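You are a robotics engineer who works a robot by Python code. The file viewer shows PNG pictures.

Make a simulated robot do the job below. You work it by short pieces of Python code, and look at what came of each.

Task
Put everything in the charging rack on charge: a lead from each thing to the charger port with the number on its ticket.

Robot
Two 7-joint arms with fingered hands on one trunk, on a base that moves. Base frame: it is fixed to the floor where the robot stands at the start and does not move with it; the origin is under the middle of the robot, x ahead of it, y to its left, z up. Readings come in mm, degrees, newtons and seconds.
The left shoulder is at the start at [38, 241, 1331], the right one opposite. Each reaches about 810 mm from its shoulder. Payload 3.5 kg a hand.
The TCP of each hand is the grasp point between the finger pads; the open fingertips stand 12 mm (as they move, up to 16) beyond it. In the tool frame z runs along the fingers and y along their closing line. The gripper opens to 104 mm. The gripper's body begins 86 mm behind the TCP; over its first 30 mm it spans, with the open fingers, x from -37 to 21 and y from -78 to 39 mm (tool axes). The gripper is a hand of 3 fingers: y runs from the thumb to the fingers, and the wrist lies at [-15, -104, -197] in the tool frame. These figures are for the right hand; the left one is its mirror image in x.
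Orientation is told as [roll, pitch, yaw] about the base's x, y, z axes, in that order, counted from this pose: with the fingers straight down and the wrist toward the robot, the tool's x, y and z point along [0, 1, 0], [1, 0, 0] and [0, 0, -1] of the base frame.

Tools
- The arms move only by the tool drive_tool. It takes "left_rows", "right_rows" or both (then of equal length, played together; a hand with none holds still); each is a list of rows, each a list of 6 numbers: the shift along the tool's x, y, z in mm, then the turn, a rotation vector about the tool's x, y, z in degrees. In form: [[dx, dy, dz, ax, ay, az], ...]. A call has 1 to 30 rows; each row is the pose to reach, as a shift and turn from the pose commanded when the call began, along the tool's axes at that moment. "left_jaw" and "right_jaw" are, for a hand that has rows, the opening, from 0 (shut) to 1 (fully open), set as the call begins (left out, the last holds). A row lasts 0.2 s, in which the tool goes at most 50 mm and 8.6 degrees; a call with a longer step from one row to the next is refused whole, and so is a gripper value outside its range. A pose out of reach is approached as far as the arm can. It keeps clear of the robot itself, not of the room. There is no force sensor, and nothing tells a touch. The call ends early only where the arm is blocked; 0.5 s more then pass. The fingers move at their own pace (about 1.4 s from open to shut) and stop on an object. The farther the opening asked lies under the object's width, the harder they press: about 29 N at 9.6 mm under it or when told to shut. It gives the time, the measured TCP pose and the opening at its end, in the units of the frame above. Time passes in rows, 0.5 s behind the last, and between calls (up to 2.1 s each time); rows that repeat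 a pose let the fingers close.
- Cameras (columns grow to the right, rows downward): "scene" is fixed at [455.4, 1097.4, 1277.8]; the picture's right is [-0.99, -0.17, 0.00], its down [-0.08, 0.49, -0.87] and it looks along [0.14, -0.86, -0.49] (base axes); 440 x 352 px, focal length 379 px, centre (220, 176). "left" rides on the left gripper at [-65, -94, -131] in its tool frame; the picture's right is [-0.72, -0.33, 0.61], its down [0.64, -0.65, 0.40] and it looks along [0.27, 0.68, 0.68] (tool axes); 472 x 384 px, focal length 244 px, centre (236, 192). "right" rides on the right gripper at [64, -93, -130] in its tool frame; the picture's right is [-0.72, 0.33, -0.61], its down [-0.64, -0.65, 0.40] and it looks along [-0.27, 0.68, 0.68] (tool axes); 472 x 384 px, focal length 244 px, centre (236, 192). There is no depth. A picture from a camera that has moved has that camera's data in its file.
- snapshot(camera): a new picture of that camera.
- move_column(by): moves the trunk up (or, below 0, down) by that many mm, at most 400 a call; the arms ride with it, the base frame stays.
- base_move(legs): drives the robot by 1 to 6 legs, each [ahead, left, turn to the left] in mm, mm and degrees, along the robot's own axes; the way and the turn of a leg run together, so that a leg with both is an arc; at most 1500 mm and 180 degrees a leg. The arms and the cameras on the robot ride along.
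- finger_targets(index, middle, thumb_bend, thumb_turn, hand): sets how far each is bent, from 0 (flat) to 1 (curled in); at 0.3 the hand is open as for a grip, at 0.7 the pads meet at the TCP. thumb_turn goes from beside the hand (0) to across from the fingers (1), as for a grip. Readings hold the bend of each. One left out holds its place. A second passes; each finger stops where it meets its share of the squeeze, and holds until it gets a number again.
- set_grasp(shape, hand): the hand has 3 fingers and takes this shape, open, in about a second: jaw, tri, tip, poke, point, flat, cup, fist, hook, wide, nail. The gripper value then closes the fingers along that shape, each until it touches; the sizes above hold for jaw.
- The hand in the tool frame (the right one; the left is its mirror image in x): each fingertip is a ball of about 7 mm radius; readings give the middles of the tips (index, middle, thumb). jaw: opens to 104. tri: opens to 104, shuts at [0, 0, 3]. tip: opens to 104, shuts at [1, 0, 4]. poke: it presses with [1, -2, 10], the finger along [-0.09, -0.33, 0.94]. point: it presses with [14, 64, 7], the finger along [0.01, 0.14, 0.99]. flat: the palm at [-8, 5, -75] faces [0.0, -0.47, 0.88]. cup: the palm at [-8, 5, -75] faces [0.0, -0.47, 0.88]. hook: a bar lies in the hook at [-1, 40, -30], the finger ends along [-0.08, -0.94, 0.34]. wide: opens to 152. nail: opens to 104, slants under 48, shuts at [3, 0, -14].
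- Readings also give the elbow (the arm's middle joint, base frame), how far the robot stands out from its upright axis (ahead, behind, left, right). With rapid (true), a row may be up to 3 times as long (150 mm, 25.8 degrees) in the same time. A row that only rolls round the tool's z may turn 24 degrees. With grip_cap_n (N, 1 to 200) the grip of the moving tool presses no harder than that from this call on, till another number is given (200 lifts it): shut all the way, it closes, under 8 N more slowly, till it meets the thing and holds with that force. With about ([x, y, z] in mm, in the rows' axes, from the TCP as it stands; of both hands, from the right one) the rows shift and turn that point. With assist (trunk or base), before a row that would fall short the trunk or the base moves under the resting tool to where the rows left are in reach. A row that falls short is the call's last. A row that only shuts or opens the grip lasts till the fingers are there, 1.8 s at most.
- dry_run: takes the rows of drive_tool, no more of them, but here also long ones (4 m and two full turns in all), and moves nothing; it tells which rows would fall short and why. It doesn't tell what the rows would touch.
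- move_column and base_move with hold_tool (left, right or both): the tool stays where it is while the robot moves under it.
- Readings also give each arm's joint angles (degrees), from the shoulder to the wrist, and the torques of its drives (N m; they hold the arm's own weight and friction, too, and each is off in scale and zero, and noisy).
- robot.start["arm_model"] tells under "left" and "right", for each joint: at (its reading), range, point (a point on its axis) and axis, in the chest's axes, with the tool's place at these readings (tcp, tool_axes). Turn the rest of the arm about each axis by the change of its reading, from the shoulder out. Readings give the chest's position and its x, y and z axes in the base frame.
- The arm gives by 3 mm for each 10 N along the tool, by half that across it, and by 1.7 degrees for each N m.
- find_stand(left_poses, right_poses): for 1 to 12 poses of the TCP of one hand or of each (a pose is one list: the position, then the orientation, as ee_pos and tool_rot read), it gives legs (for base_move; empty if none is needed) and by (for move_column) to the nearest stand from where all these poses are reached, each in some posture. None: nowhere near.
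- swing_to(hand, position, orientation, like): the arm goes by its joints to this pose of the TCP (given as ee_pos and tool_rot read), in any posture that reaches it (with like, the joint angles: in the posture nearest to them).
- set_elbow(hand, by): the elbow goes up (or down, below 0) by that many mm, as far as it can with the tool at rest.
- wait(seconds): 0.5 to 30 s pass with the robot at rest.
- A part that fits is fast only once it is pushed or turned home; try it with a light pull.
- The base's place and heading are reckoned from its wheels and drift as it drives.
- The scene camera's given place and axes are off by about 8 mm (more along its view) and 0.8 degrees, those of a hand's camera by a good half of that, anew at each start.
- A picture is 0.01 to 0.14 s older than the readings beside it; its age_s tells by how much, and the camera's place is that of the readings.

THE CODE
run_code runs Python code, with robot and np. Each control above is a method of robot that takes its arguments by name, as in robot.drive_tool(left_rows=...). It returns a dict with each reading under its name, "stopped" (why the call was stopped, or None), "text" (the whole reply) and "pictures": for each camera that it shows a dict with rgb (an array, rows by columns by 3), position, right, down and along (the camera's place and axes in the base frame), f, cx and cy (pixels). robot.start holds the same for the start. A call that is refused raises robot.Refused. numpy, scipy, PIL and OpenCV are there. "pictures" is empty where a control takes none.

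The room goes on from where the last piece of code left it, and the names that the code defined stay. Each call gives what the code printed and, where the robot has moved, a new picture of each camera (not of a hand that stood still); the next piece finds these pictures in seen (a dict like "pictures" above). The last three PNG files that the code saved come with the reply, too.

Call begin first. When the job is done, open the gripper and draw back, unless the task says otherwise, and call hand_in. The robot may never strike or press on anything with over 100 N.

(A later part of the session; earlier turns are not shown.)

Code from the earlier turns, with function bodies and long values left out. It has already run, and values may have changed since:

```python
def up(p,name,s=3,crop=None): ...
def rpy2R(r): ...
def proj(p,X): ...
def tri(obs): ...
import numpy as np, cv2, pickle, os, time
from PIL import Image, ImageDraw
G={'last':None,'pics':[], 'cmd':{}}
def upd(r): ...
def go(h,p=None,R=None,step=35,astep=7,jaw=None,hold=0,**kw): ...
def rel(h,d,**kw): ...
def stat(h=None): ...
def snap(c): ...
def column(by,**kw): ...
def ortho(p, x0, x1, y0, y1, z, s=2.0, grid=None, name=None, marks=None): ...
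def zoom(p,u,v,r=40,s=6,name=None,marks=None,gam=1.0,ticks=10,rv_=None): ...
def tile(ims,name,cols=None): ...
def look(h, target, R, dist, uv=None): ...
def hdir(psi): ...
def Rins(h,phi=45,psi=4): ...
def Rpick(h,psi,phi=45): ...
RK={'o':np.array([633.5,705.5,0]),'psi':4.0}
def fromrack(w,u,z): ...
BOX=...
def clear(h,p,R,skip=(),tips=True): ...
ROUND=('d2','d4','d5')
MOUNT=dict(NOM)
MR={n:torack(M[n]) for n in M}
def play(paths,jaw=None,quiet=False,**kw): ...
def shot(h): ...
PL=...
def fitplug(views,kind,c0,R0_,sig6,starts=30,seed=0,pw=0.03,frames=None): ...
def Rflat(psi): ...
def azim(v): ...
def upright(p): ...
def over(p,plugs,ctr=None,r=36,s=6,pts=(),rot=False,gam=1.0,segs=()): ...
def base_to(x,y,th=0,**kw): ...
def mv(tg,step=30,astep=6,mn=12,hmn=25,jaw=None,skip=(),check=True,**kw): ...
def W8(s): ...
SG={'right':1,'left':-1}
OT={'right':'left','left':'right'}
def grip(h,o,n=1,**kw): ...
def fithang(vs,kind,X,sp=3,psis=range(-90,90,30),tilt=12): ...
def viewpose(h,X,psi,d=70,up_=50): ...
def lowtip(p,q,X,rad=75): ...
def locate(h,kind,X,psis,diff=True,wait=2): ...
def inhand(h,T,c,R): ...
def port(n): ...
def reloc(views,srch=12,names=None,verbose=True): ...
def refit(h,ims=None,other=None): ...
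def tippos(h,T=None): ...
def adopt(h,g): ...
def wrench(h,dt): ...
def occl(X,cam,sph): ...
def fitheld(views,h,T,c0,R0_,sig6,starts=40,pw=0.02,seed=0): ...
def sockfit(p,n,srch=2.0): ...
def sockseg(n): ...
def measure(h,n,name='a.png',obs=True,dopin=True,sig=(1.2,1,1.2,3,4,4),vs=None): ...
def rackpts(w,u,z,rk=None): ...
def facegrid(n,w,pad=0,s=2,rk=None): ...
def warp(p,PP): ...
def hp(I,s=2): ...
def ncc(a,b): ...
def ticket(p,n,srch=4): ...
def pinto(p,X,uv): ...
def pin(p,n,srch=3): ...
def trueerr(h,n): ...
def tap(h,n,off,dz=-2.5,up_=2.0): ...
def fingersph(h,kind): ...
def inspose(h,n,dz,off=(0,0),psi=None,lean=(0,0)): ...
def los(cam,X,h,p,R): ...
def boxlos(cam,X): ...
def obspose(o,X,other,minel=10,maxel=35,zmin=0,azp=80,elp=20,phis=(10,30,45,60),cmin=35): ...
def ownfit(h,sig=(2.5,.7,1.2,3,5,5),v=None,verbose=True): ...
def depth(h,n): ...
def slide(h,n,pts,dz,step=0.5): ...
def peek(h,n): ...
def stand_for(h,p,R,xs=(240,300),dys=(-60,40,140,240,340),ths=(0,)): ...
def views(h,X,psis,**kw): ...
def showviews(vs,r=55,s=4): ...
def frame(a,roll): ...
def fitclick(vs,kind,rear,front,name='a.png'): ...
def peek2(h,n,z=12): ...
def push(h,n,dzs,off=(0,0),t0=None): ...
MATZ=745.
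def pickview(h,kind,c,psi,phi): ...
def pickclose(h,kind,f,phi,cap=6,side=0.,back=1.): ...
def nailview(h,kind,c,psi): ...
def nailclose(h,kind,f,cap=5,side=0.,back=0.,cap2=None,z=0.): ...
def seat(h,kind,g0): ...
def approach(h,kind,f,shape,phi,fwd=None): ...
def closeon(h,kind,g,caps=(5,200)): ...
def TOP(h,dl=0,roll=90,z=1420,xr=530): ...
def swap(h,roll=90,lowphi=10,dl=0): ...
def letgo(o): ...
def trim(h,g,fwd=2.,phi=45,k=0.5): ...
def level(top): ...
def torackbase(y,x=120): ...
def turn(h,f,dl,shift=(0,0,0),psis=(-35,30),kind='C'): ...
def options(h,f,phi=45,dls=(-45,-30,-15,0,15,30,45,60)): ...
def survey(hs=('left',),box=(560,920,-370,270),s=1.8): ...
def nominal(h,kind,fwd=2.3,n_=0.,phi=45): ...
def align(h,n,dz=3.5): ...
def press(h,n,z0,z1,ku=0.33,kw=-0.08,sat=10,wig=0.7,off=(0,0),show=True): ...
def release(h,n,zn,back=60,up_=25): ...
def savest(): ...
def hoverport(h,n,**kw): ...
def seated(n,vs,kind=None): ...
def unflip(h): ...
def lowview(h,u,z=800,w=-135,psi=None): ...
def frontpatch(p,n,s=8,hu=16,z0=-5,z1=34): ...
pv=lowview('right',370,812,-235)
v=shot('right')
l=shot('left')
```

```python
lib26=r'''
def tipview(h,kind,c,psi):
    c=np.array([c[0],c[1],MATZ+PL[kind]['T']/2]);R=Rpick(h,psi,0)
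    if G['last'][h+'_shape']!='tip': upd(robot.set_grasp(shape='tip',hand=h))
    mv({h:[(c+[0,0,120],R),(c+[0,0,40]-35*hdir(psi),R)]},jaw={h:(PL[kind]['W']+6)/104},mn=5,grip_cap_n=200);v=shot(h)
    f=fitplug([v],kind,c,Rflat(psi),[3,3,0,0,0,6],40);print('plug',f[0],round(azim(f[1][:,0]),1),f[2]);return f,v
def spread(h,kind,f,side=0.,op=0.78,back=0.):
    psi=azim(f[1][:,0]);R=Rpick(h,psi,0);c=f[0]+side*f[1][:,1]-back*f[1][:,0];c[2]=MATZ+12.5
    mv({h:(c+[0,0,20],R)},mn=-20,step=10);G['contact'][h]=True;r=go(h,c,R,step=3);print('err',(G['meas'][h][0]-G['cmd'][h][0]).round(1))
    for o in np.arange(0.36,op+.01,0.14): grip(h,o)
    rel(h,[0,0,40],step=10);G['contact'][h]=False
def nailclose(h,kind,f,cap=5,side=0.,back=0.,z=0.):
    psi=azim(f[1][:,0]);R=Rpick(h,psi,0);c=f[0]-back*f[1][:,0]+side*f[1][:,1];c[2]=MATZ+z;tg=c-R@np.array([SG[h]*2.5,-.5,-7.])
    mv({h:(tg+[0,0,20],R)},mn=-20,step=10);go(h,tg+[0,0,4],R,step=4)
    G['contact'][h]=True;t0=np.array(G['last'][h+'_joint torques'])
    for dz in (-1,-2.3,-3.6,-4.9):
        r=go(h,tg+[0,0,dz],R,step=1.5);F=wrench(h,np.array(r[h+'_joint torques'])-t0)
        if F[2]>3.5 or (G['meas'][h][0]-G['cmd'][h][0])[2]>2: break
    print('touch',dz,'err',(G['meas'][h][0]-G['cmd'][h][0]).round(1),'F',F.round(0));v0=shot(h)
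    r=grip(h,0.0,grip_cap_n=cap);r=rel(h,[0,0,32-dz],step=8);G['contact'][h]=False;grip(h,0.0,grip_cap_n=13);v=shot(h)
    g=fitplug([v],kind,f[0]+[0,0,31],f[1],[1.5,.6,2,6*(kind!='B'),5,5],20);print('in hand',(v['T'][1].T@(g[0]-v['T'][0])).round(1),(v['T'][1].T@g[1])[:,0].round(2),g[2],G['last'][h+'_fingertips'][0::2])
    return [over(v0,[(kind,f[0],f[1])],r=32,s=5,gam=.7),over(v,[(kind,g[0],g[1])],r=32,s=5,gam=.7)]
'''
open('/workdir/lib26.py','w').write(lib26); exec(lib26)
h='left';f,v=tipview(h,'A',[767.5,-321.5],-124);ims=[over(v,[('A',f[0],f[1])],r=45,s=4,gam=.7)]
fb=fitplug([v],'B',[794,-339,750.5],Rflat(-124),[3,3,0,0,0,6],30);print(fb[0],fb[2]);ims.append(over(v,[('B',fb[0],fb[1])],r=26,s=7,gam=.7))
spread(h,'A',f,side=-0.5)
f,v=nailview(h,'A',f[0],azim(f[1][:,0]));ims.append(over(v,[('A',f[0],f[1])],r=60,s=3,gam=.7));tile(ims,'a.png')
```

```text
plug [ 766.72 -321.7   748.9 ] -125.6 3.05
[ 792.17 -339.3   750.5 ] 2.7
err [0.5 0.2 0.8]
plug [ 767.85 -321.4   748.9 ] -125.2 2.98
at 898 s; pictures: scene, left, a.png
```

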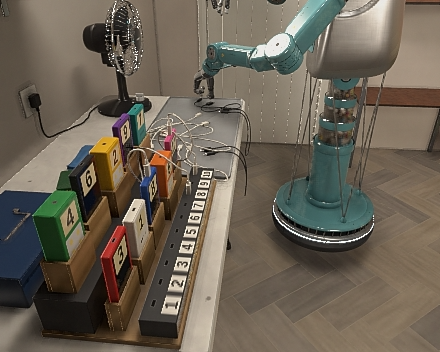

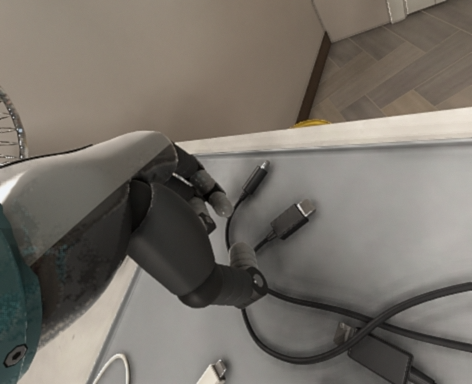

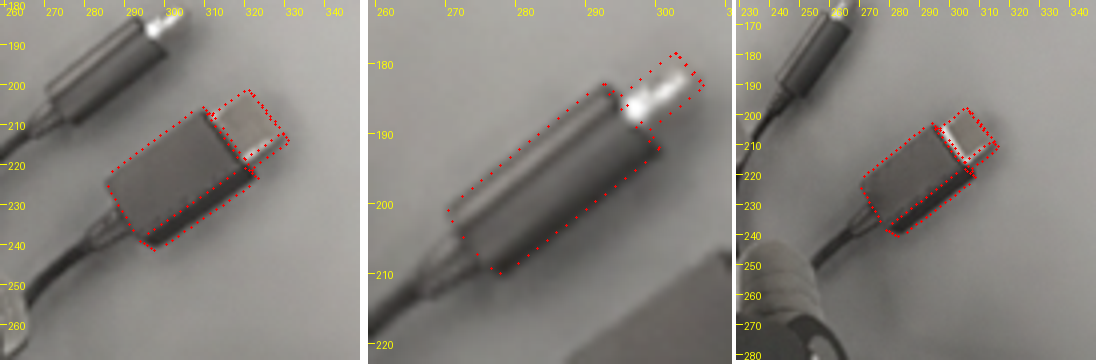

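```python
ims=nailclose(h,'A',f);tile(ims,'a.png')
```

```text
touch -3.6 err [-0.5 -0.7  2.3] F [-2.  1.  5.]
in hand [-2.4 -0.2 -9.9] [-1.    0.1   0.01] 2.83 [[-2.9, 12.0, -13.2], [-3.1, -14.9, -14.4]]
at 905 s; pictures: scene, left, a.png
```

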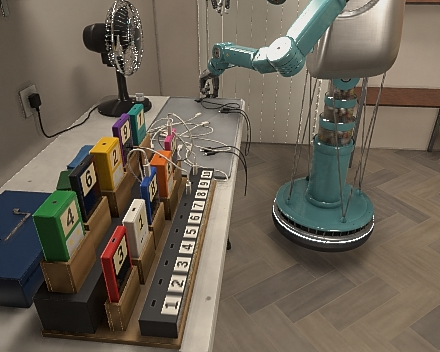

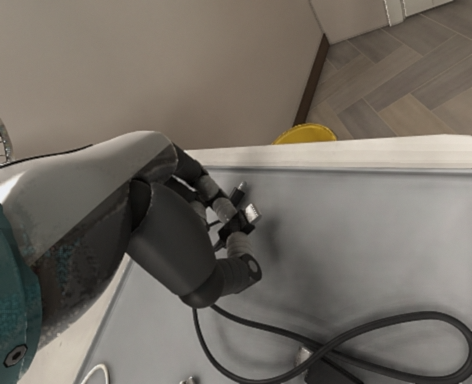

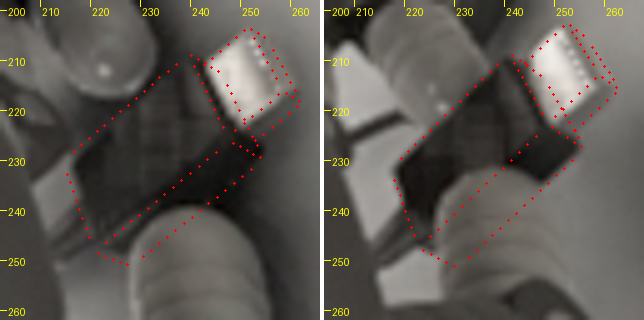

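```python
lib27=r'''
def hoist(h,by=None,pause=None):
    o=OT[h];s=SG[h];p,R=G['cmd'][h];b=G['last']['robot x, y, heading']
    mv({h:([min(p[0],770)-10,p[1],930],Rpick(h,s*90,25))},step=15,mn=0)
    ty=(p[1] if by is None else by)+s*30
    base_to(160,ty,hold_tool=h);T=TOP(h)
    if G['last'][o+'_shape']!='tip': upd(robot.set_grasp(shape='tip',hand=o))
    mv({o:[(T[0]*[1,1,0]+[-30,s*280,1060],Rpick(o,-s*150,45)),(T[0]*[1,1,0]+[-70,s*170,980],Rins(o,45,0))],h:[(T[0]*[1,1,0]+[40,0,1100],rpy2R([s*60,0,-s*10])),(T[0]*[1,1,0]+[25,0,1250],rpy2R([s*85,0,0]))]},step=22,jaw={o:0.06})
    mv({h:T},step=10);W8(7);print('top open',G['last'][h+'_opening'],G['last'][h+'_fingertips'][0::2])
    return views(o,T[0]-[0,0,522],(-s*35,s*30),up_=55)
'''
open('/workdir/lib27.py','w').write(lib27); exec(lib27)
vs=hoist('left',-300);showviews(vs,r=60);stat()
```

```text
top open 10.0 [[-3.4, 12.3, -12.3], [-2.3, -14.5, -15.0]]
left [ 690.8 -294.7 1418.4] [-90.1  -0.1   0.2] open 10.0 err [-0.15 -0.01 -0.85] [-0.1  -0.05  0.09] q [ 76.  13. -13. 103.  61. -71.  91.]
right [ 636.4 -251.2  952.7] [-45.   0.  60.] open 5.8 err [ 0.62 -0.08 -0.2 ] [-0.02 -0.04  0.1 ] q [ 42.  -4. -64. 104. -12. -86.  -9.]
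base [161.0, -324.8, -0.2] chest [202.5, -328.2, 1223.4] [0.9935, -0.0046, -0.1136] out [584.0, 240.0, 364.0, 299.0] t 936.1
at 936 s; pictures: scene, right, left, a.png
```

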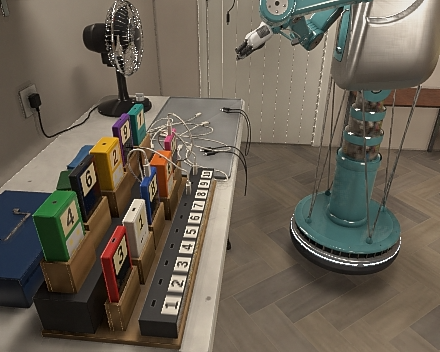

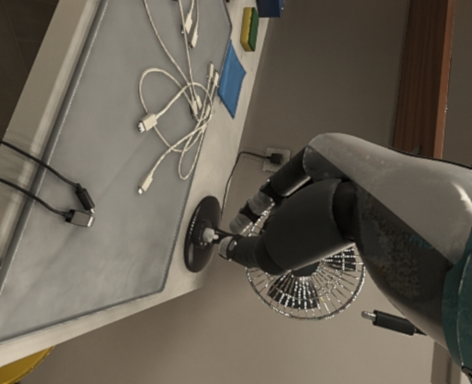

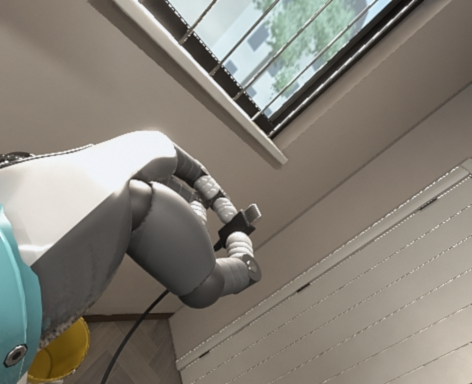

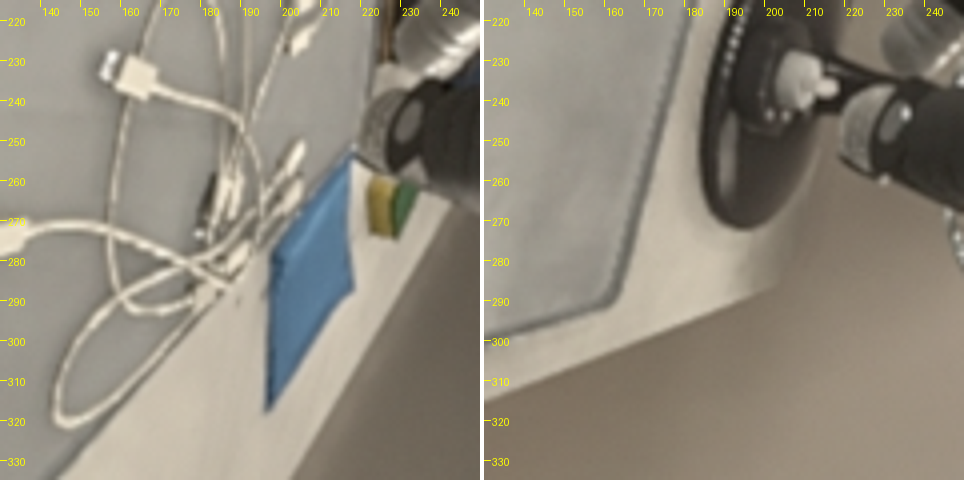

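```python
v1=vs[1];mv({'right':[([560,-300,930],Rins('right',45,0)),([600,-480,1000],Rins('right',30,10))]})
Rv=rpy2R([70,0,10]);pv=look('right',np.array([690,-300,1230.]),Rv,380,(150,150));print(pv)
mv({'right':[([640,-520,1100],Rpick('right',130,45)),(pv,Rv)]});v=shot('right');up(v,'a.png',2,crop=(0,0,330,384))
```

```text
[ 577.29 -508.98 1193.09]
at 945 s; pictures: scene, right, a.png
```

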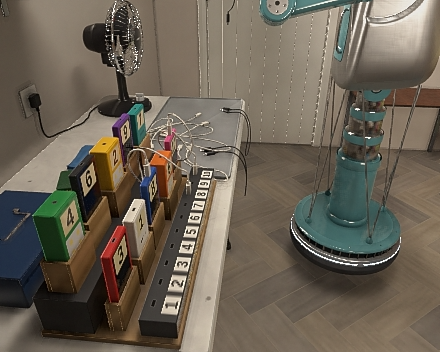

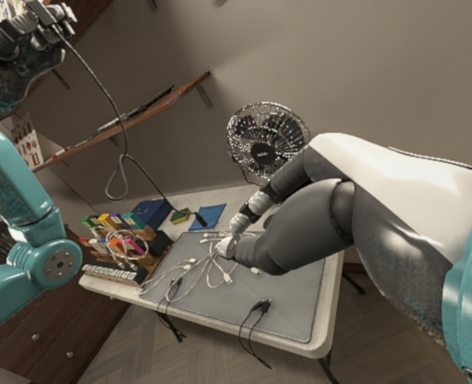

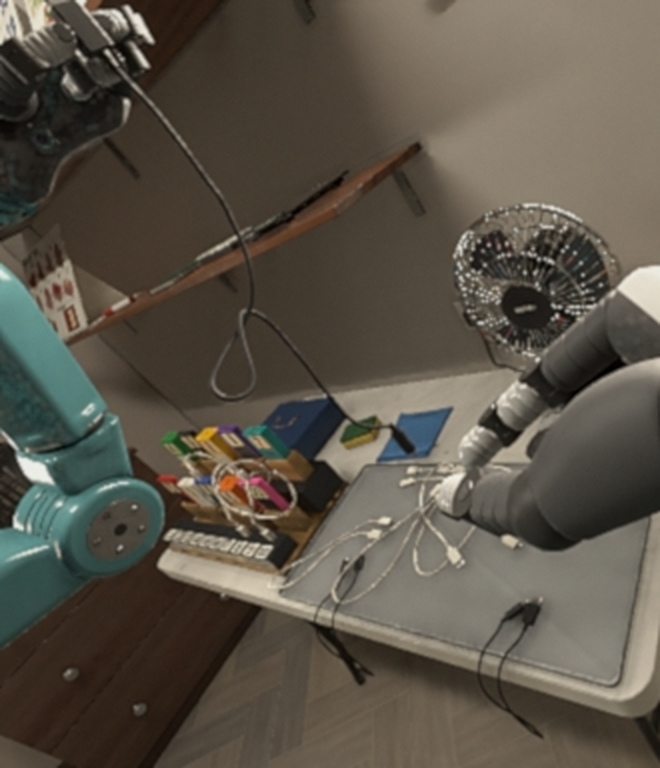

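```python
import inspect
stat()
def upimg(p,s=2,gam=.8,rot=False):
    a=np.asarray(p['rgb']).astype(np.uint8);a=(255*(a/255.)**gam).astype(np.uint8);I=Image.fromarray(a).resize((a.shape[1]*s,a.shape[0]*s),Image.BICUBIC)
    return I.rotate(-upright(p),Image.BICUBIC,expand=True) if rot else I
S=snap('scene');vr=shot('right');vl=shot('left')
upimg(S).save('a.png');upimg(vr,rot=True).save('b.png');upimg(vl,rot=True).save('c.png')
```

```text
left [ 691.3 -294.7 1418.8] [-90.1  -0.1   0.1] open 10.0 err [ 0.35 -0.01 -0.45] [-0.1  -0.05 -0.01] q [ 76.  13. -13. 103.  61. -71.  91.]
right [ 578.  -509.6 1193. ] [69.8 -0.1 10.1] open 5.8 err [ 0.38 -0.33 -0.05] [-0.09 -0.07  0.05] q [ 61.  83. -48. 124. 134. -33.  34.]
base [161.0, -324.8, -0.2] chest [201.5, -328.0, 1223.8] [0.9936, -0.0045, -0.1132] out [585.0, 240.0, 364.0, 606.0] t 945.0
at 945 s; pictures: a.png, b.png, c.png
```

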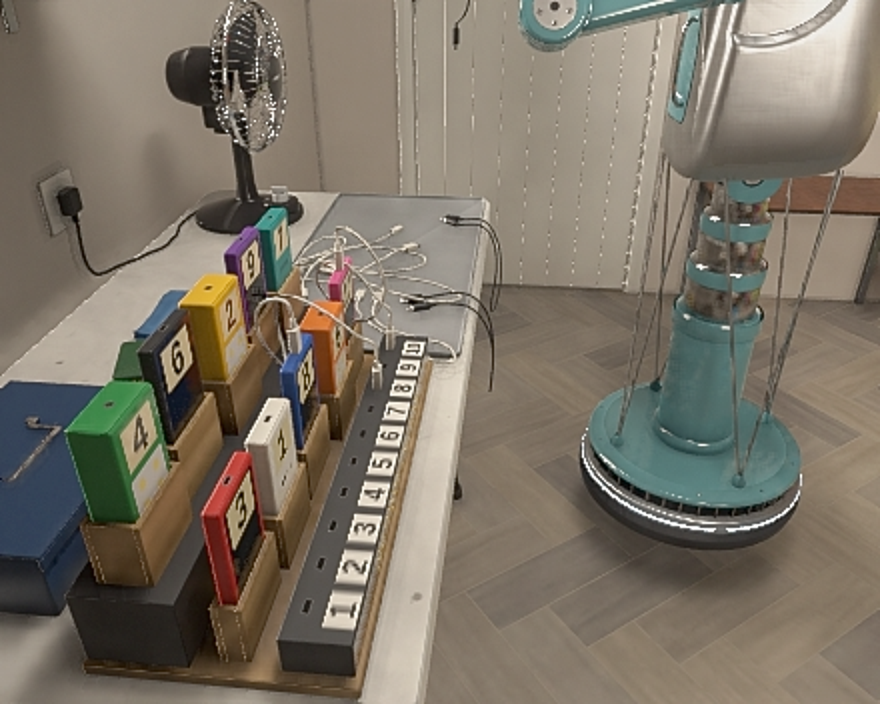

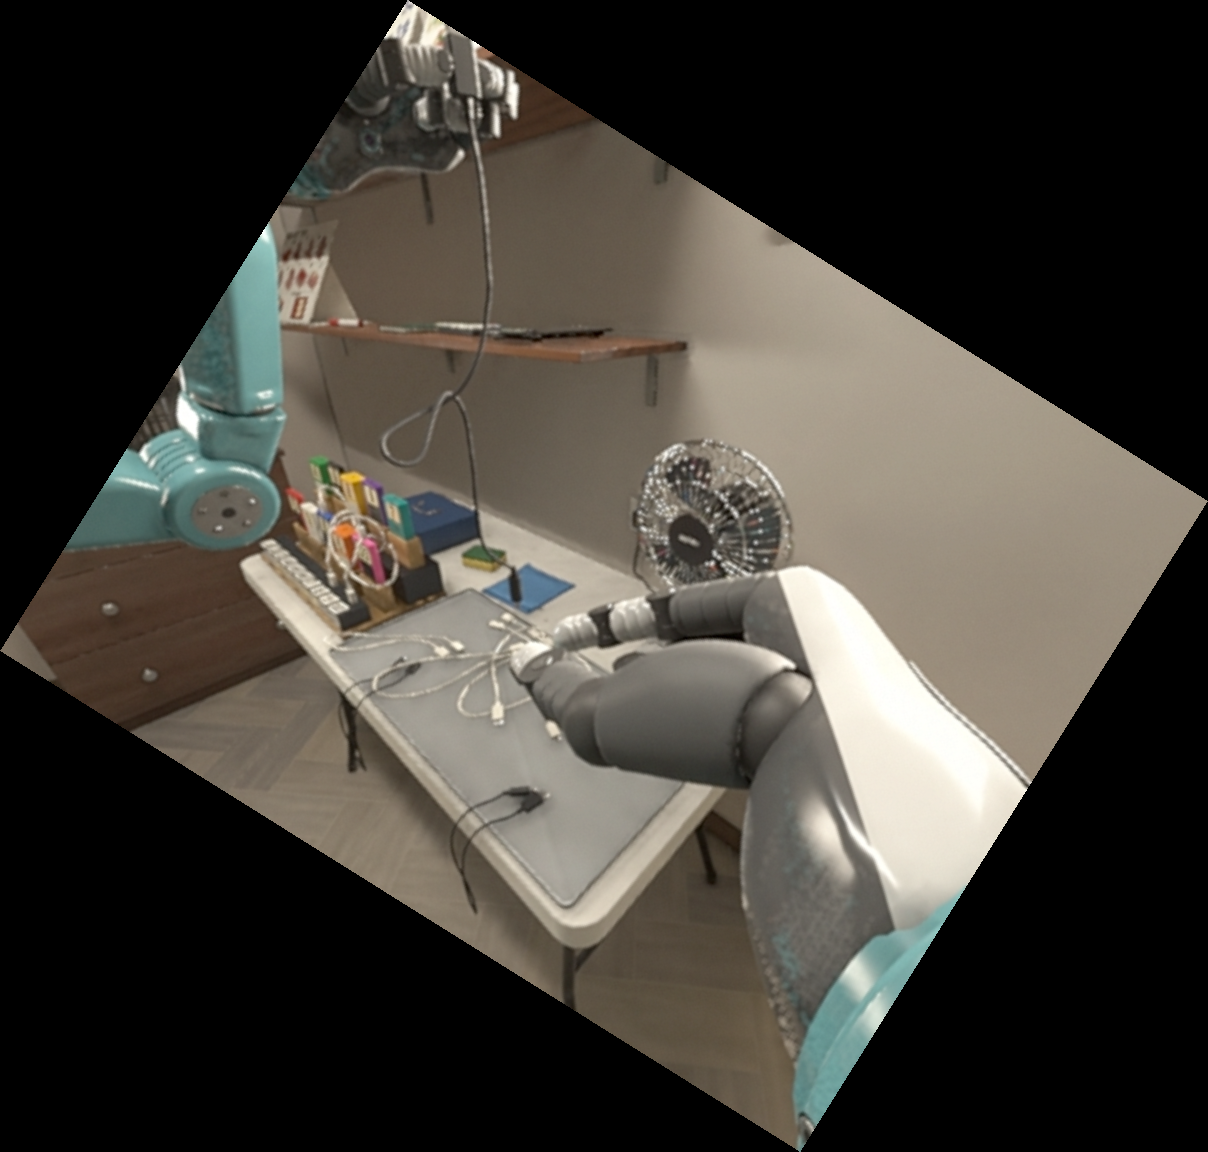

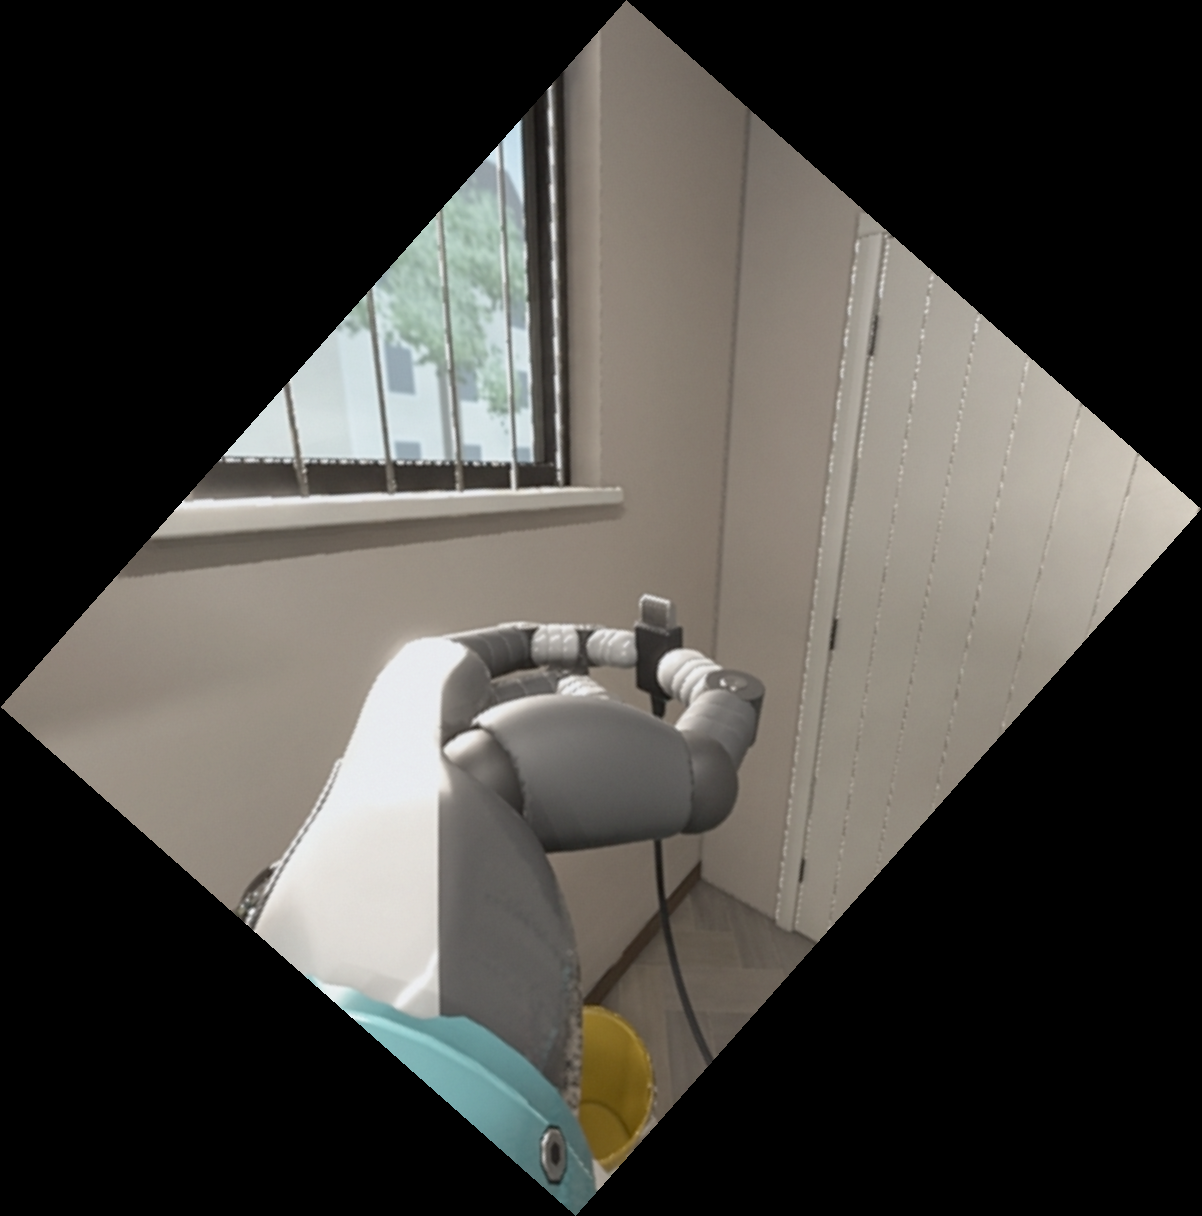

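```python
Xl=np.array([690,-280,1200.])
print(proj(vr,Xl))
def upz(p,X,r=60,s=5,gam=.7):
    u,v=proj(p,X) if len(X)==3 else X
    return zoom(p,u,v,r,s,gam=gam,ticks=0).rotate(-upright(p),Image.BICUBIC)
ims=[upz(vr,Xl)]
for p,ps in (([640,-450,1160],25),([590,-380,1150],-15)):
    try:
        R=rpy2R([70,0,ps]);t=look('right',Xl,R,230,(200,170));mv({'right':(t,R)});v=shot('right');ims.append(upz(v,Xl,80,4));print(t)
    except Exception as e: print(e)
tile(ims,'a.png')
```

```text
[158.93 167.15]
[ 652.32 -350.71 1174.19]
[ 615.68 -309.95 1174.19]
at 949 s; pictures: scene, right, a.png
```

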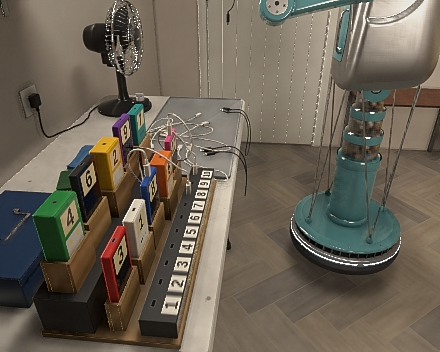

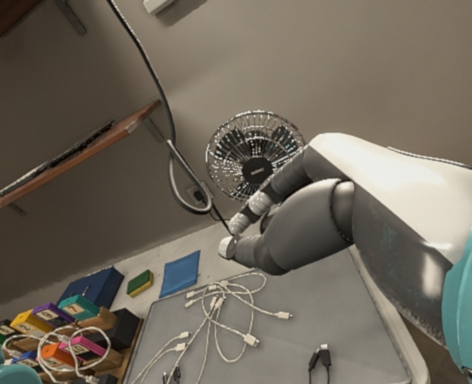

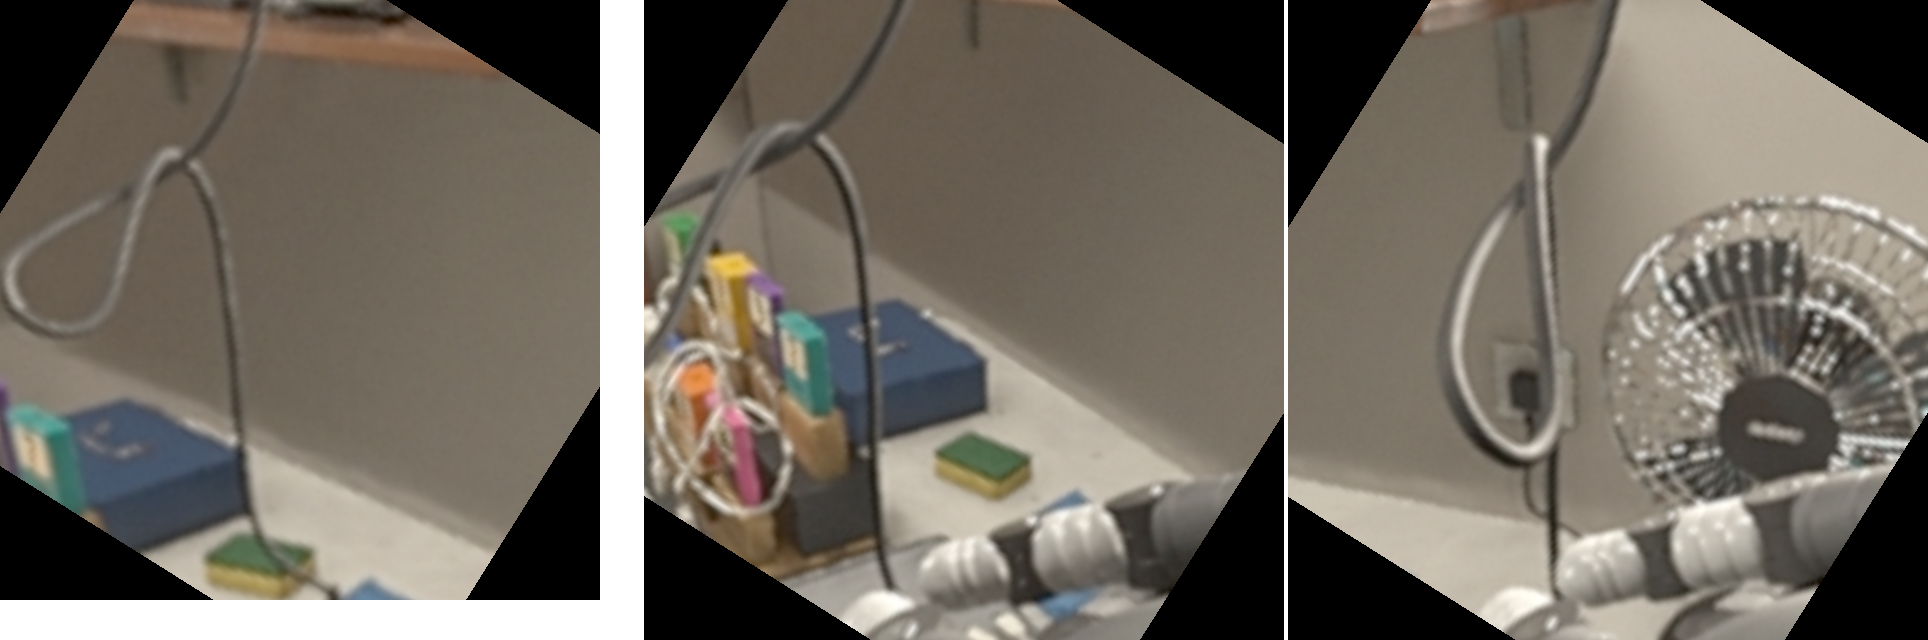

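```python
mv({'right':(np.array([577,-509,1193.]),rpy2R([70,0,10]))})
p0,R0_=G['cmd']['left']
def shake(h,d,n=3,k=1):
    p0,R=G['cmd'][h];d=np.array(d,float);path=[]
    for i in range(n): path+=[(p0+d,R)]*k+[(p0,R)]*k
    return play({h:path+[(p0,R)]},rapid=True)
shake('left',[0,0,-70],4);W8(3);v=shot('right');print(G['last']['left_opening'],G['last']['left_fingertips'])
upimg(v,rot=True).save('a.png')
```

```text
10.1 [[-3.4, 12.3, -12.3], [8.5, -2.2, -59.5], [-3.5, -14.7, -15.4]]
at 956 s; pictures: scene, right, a.png
```

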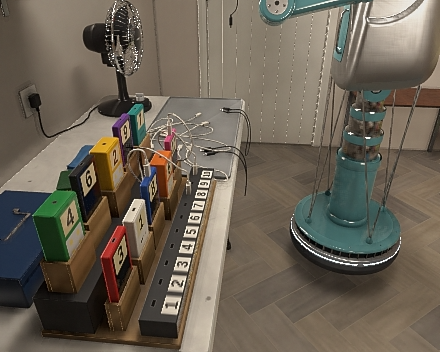

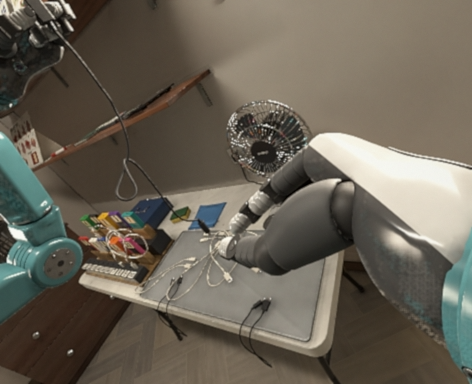

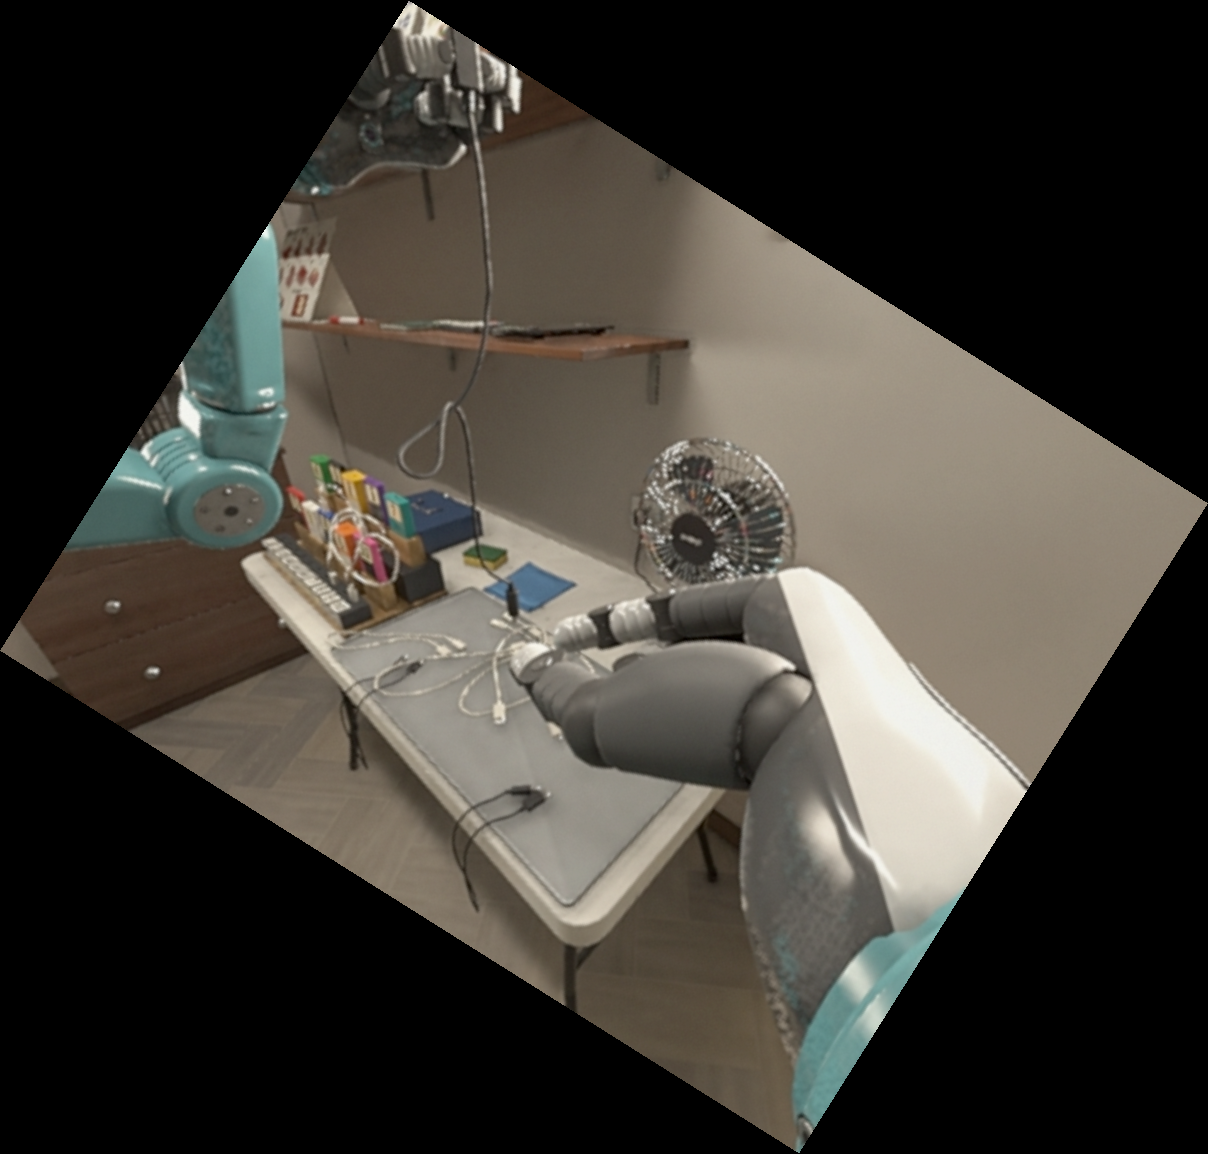

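```python
shake('left',[0,0,-110],8);W8(3);v=shot('right');print(G['last']['left_opening'],G['last']['left_fingertips'])
upimg(v,rot=True).save('a.png')
```

```text
9.8 [[-3.5, 10.7, -13.5], [8.5, -2.2, -59.5], [-2.2, -14.0, -15.1]]
at 963 s; pictures: scene, a.png
```

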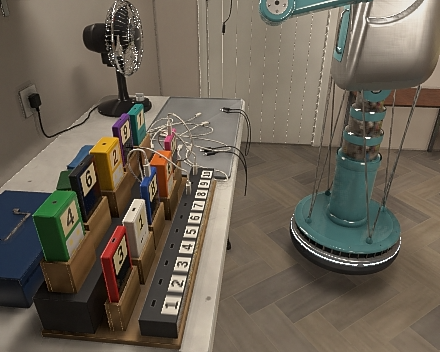

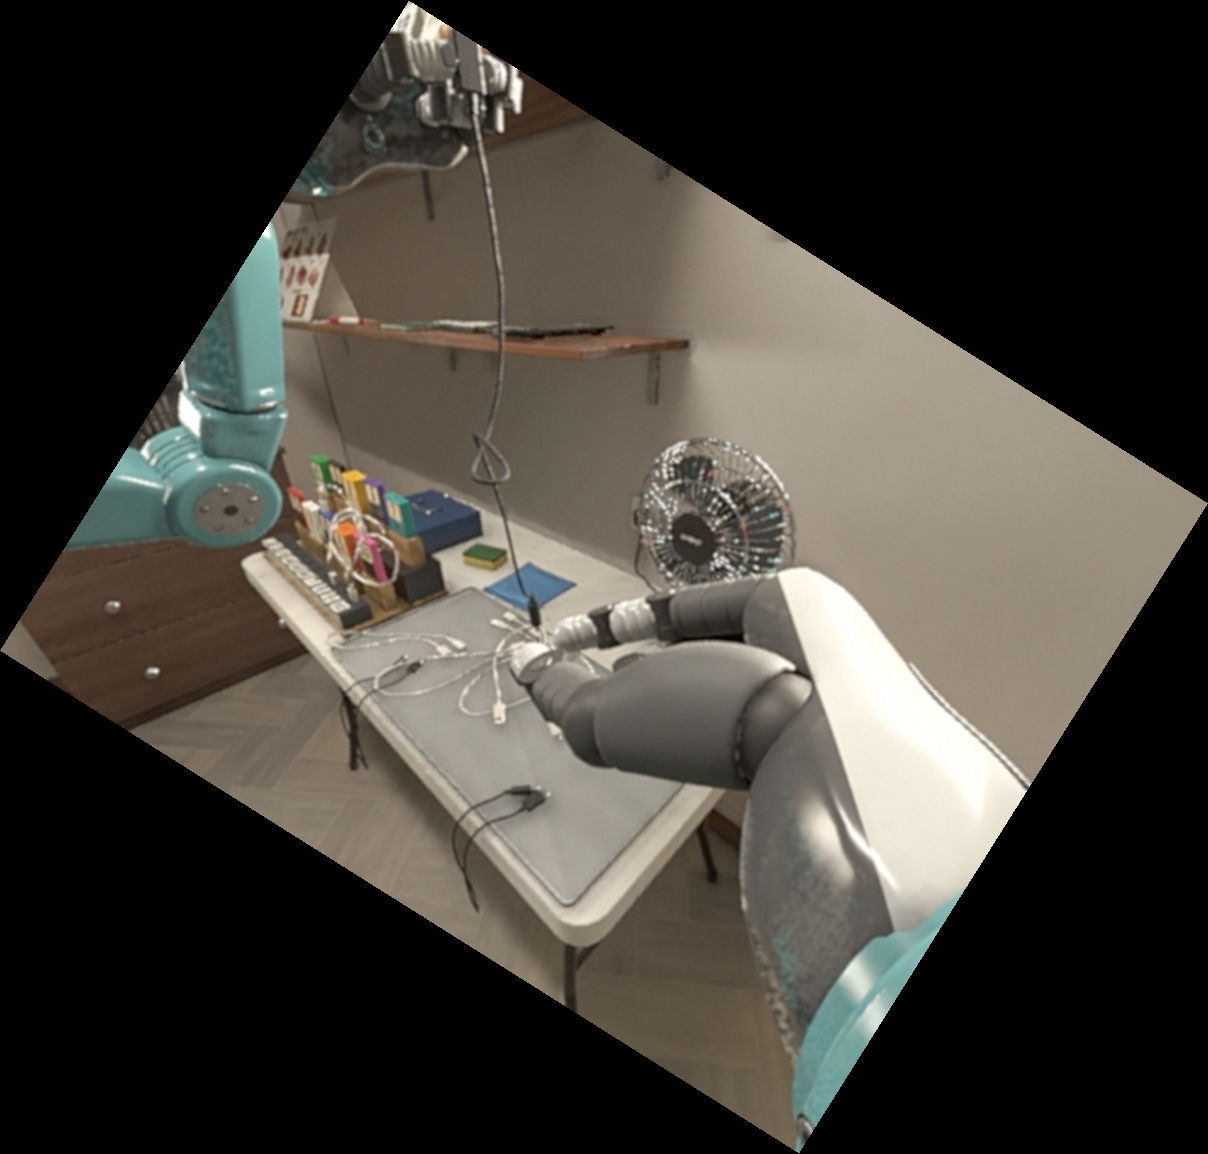

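```python
vl2=shot('left');X=G['cmd']['left'][0]
tile([upz(vl,X,40,6),upz(vl2,X,40,6),upz(v,X,40,6),upz(v,[690,-295,1170],40,6)],'a.png')
```

```text
at 965 s; pictures: a.png
```

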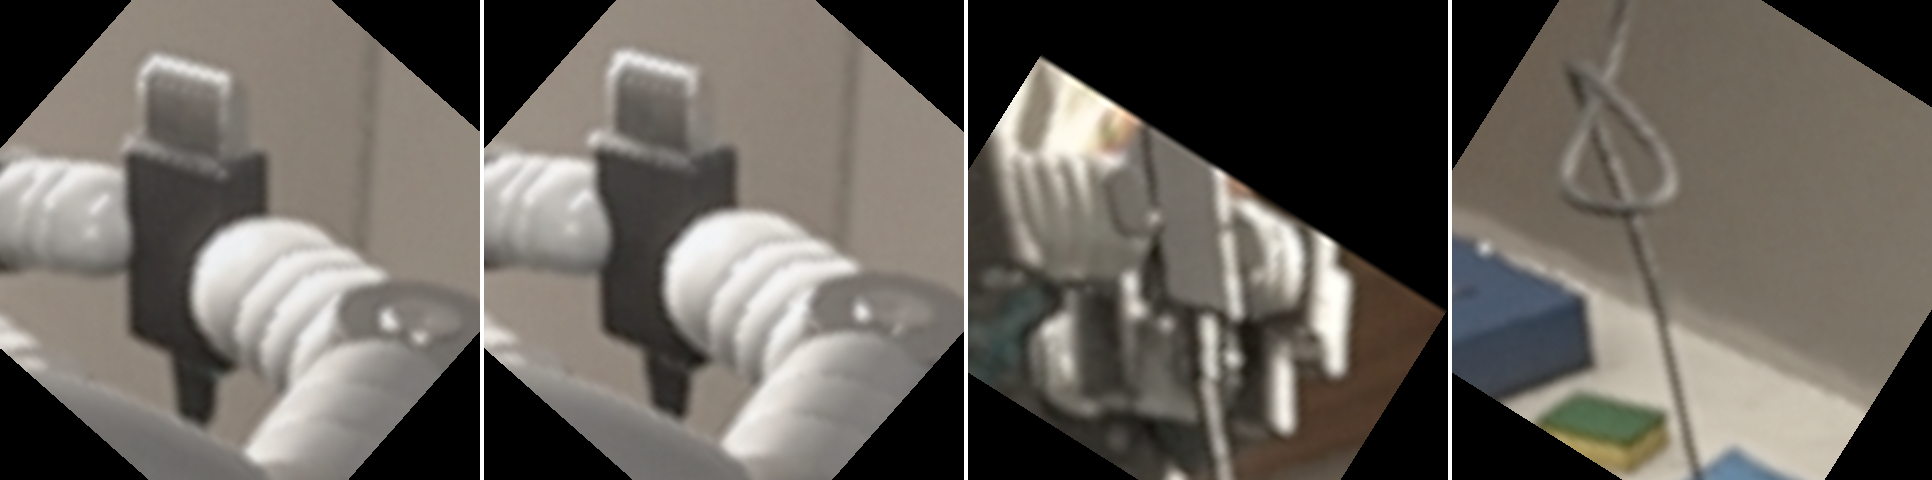

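```python
shake('left',[0,0,-120],10);W8(3);v=shot('right');print(G['last']['left_opening'],G['last']['left_fingertips'])
tile([upz(v,[690,-295,1150],130,3),upz(shot('left'),X,40,6)],'a.png')
```

```text
7.2 [[-4.1, 9.9, -13.8], [8.5, -2.2, -59.5], [-3.1, -13.3, -15.0]]
at 973 s; pictures: scene, a.png
```

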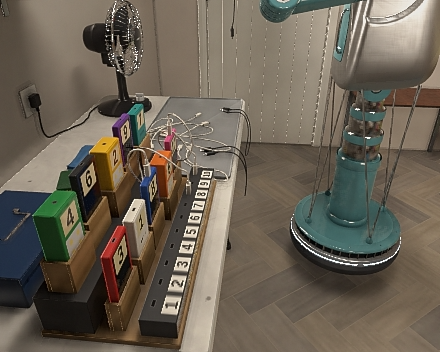

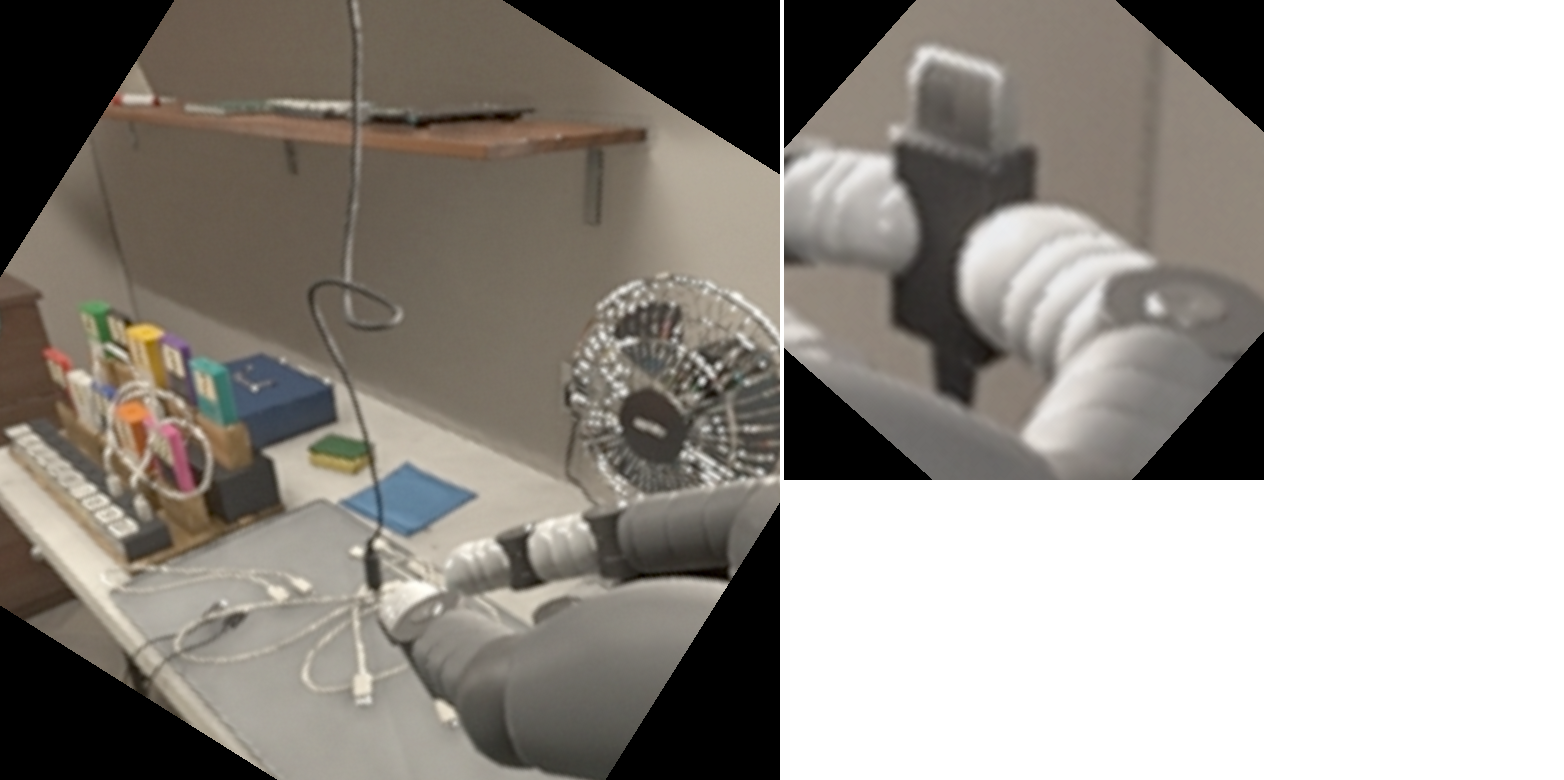

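```python
S=snap('scene');v=shot('right')
tile([zoom(S,234,30,20,8),zoom(v,220,235,30,6)],'b.png')
X=np.array([682,-300,1005.])
vs=views('right',X,(35,-30),up_=55);showviews(vs,r=70,s=4)
```

```text
at 985 s; pictures: scene, right, b.png, a.png
```

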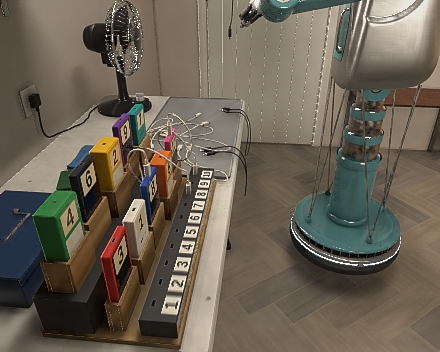

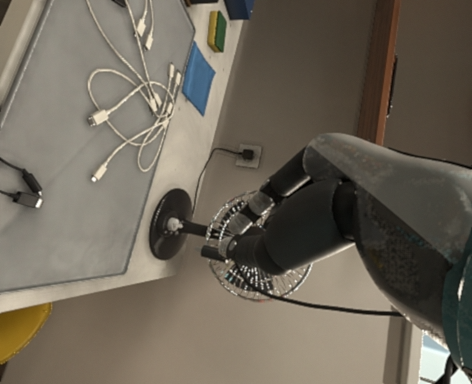

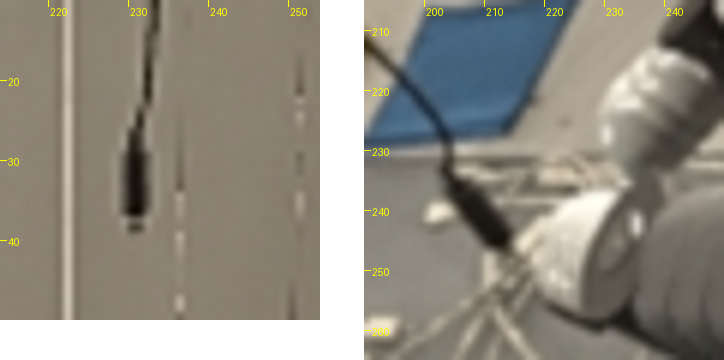

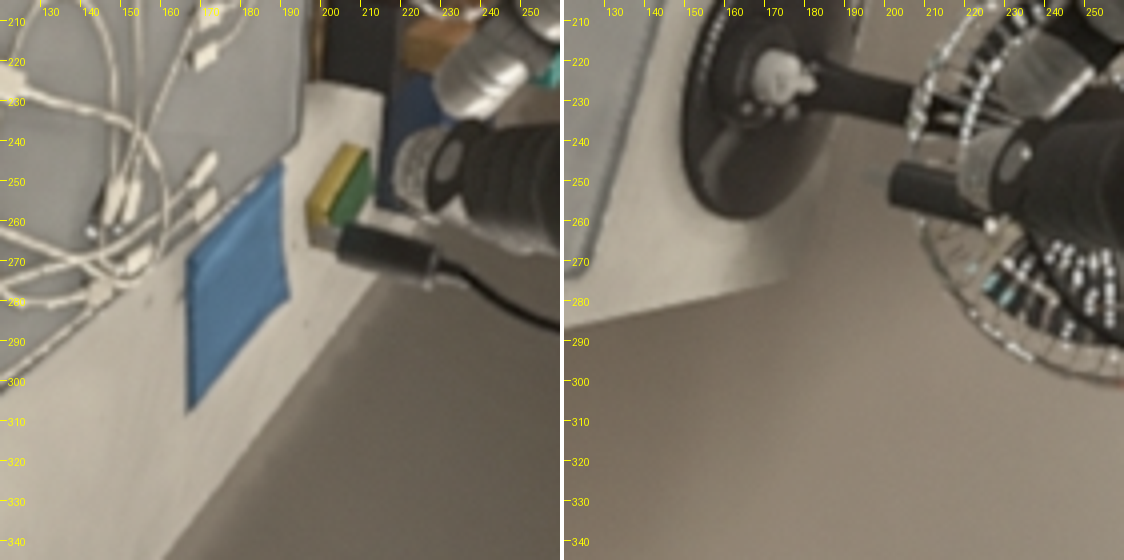

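```python
X,e=tri([(vs[0],205,265),(vs[1],202,251)]);print(X,e)
X=X+[0,0,12.5]
vs=views('right',X,(-20,38),up_=58);showviews(vs,r=45,s=6)
```

```text
[ 680.39 -274.78 1014.55] [0.2, 0.22]
at 991 s; pictures: scene, right, a.png
```

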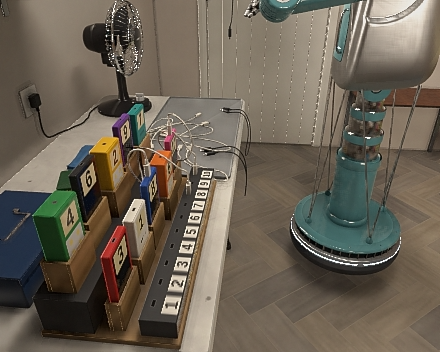

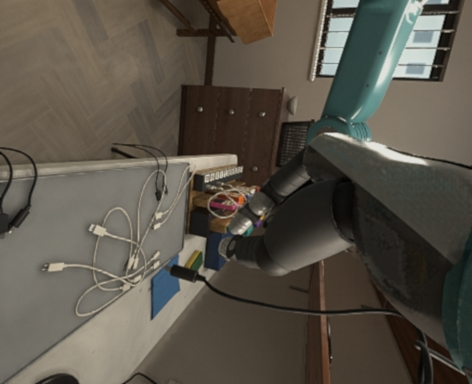

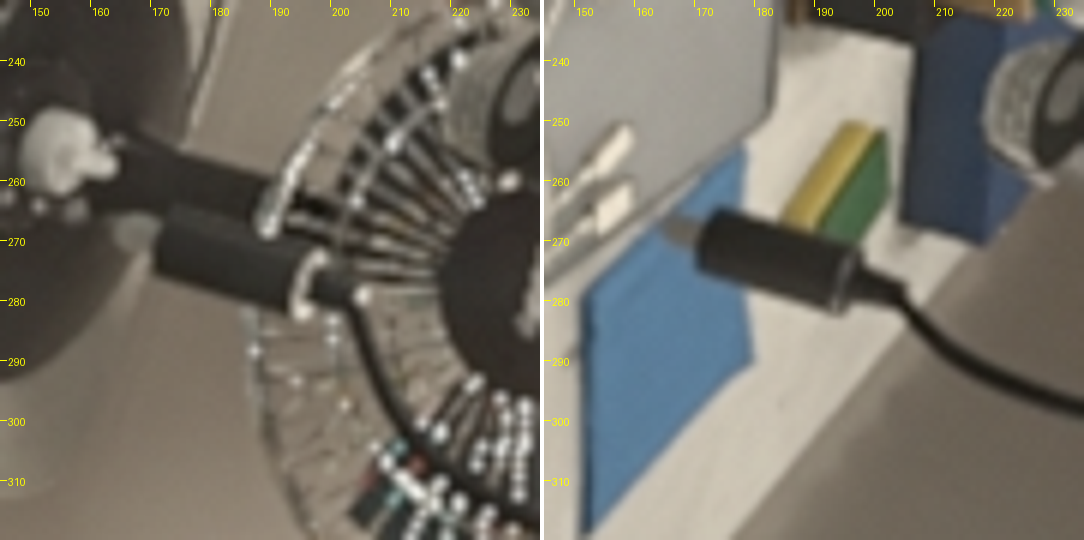

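```python
f=fitclick(vs,'B',[(196.5,277),(195.5,277)],[(172.5,269.5),(172.5,269.5)])
```

```text
B L 26.0 [0.26, 0.25] [0.07, 0.06] c [ 679.75 -274.51 1028.47] axis [ 0.    0.01 -1.  ] az 0 [3.62, 3.62] 3.62
at 991 s; pictures: a.png
```

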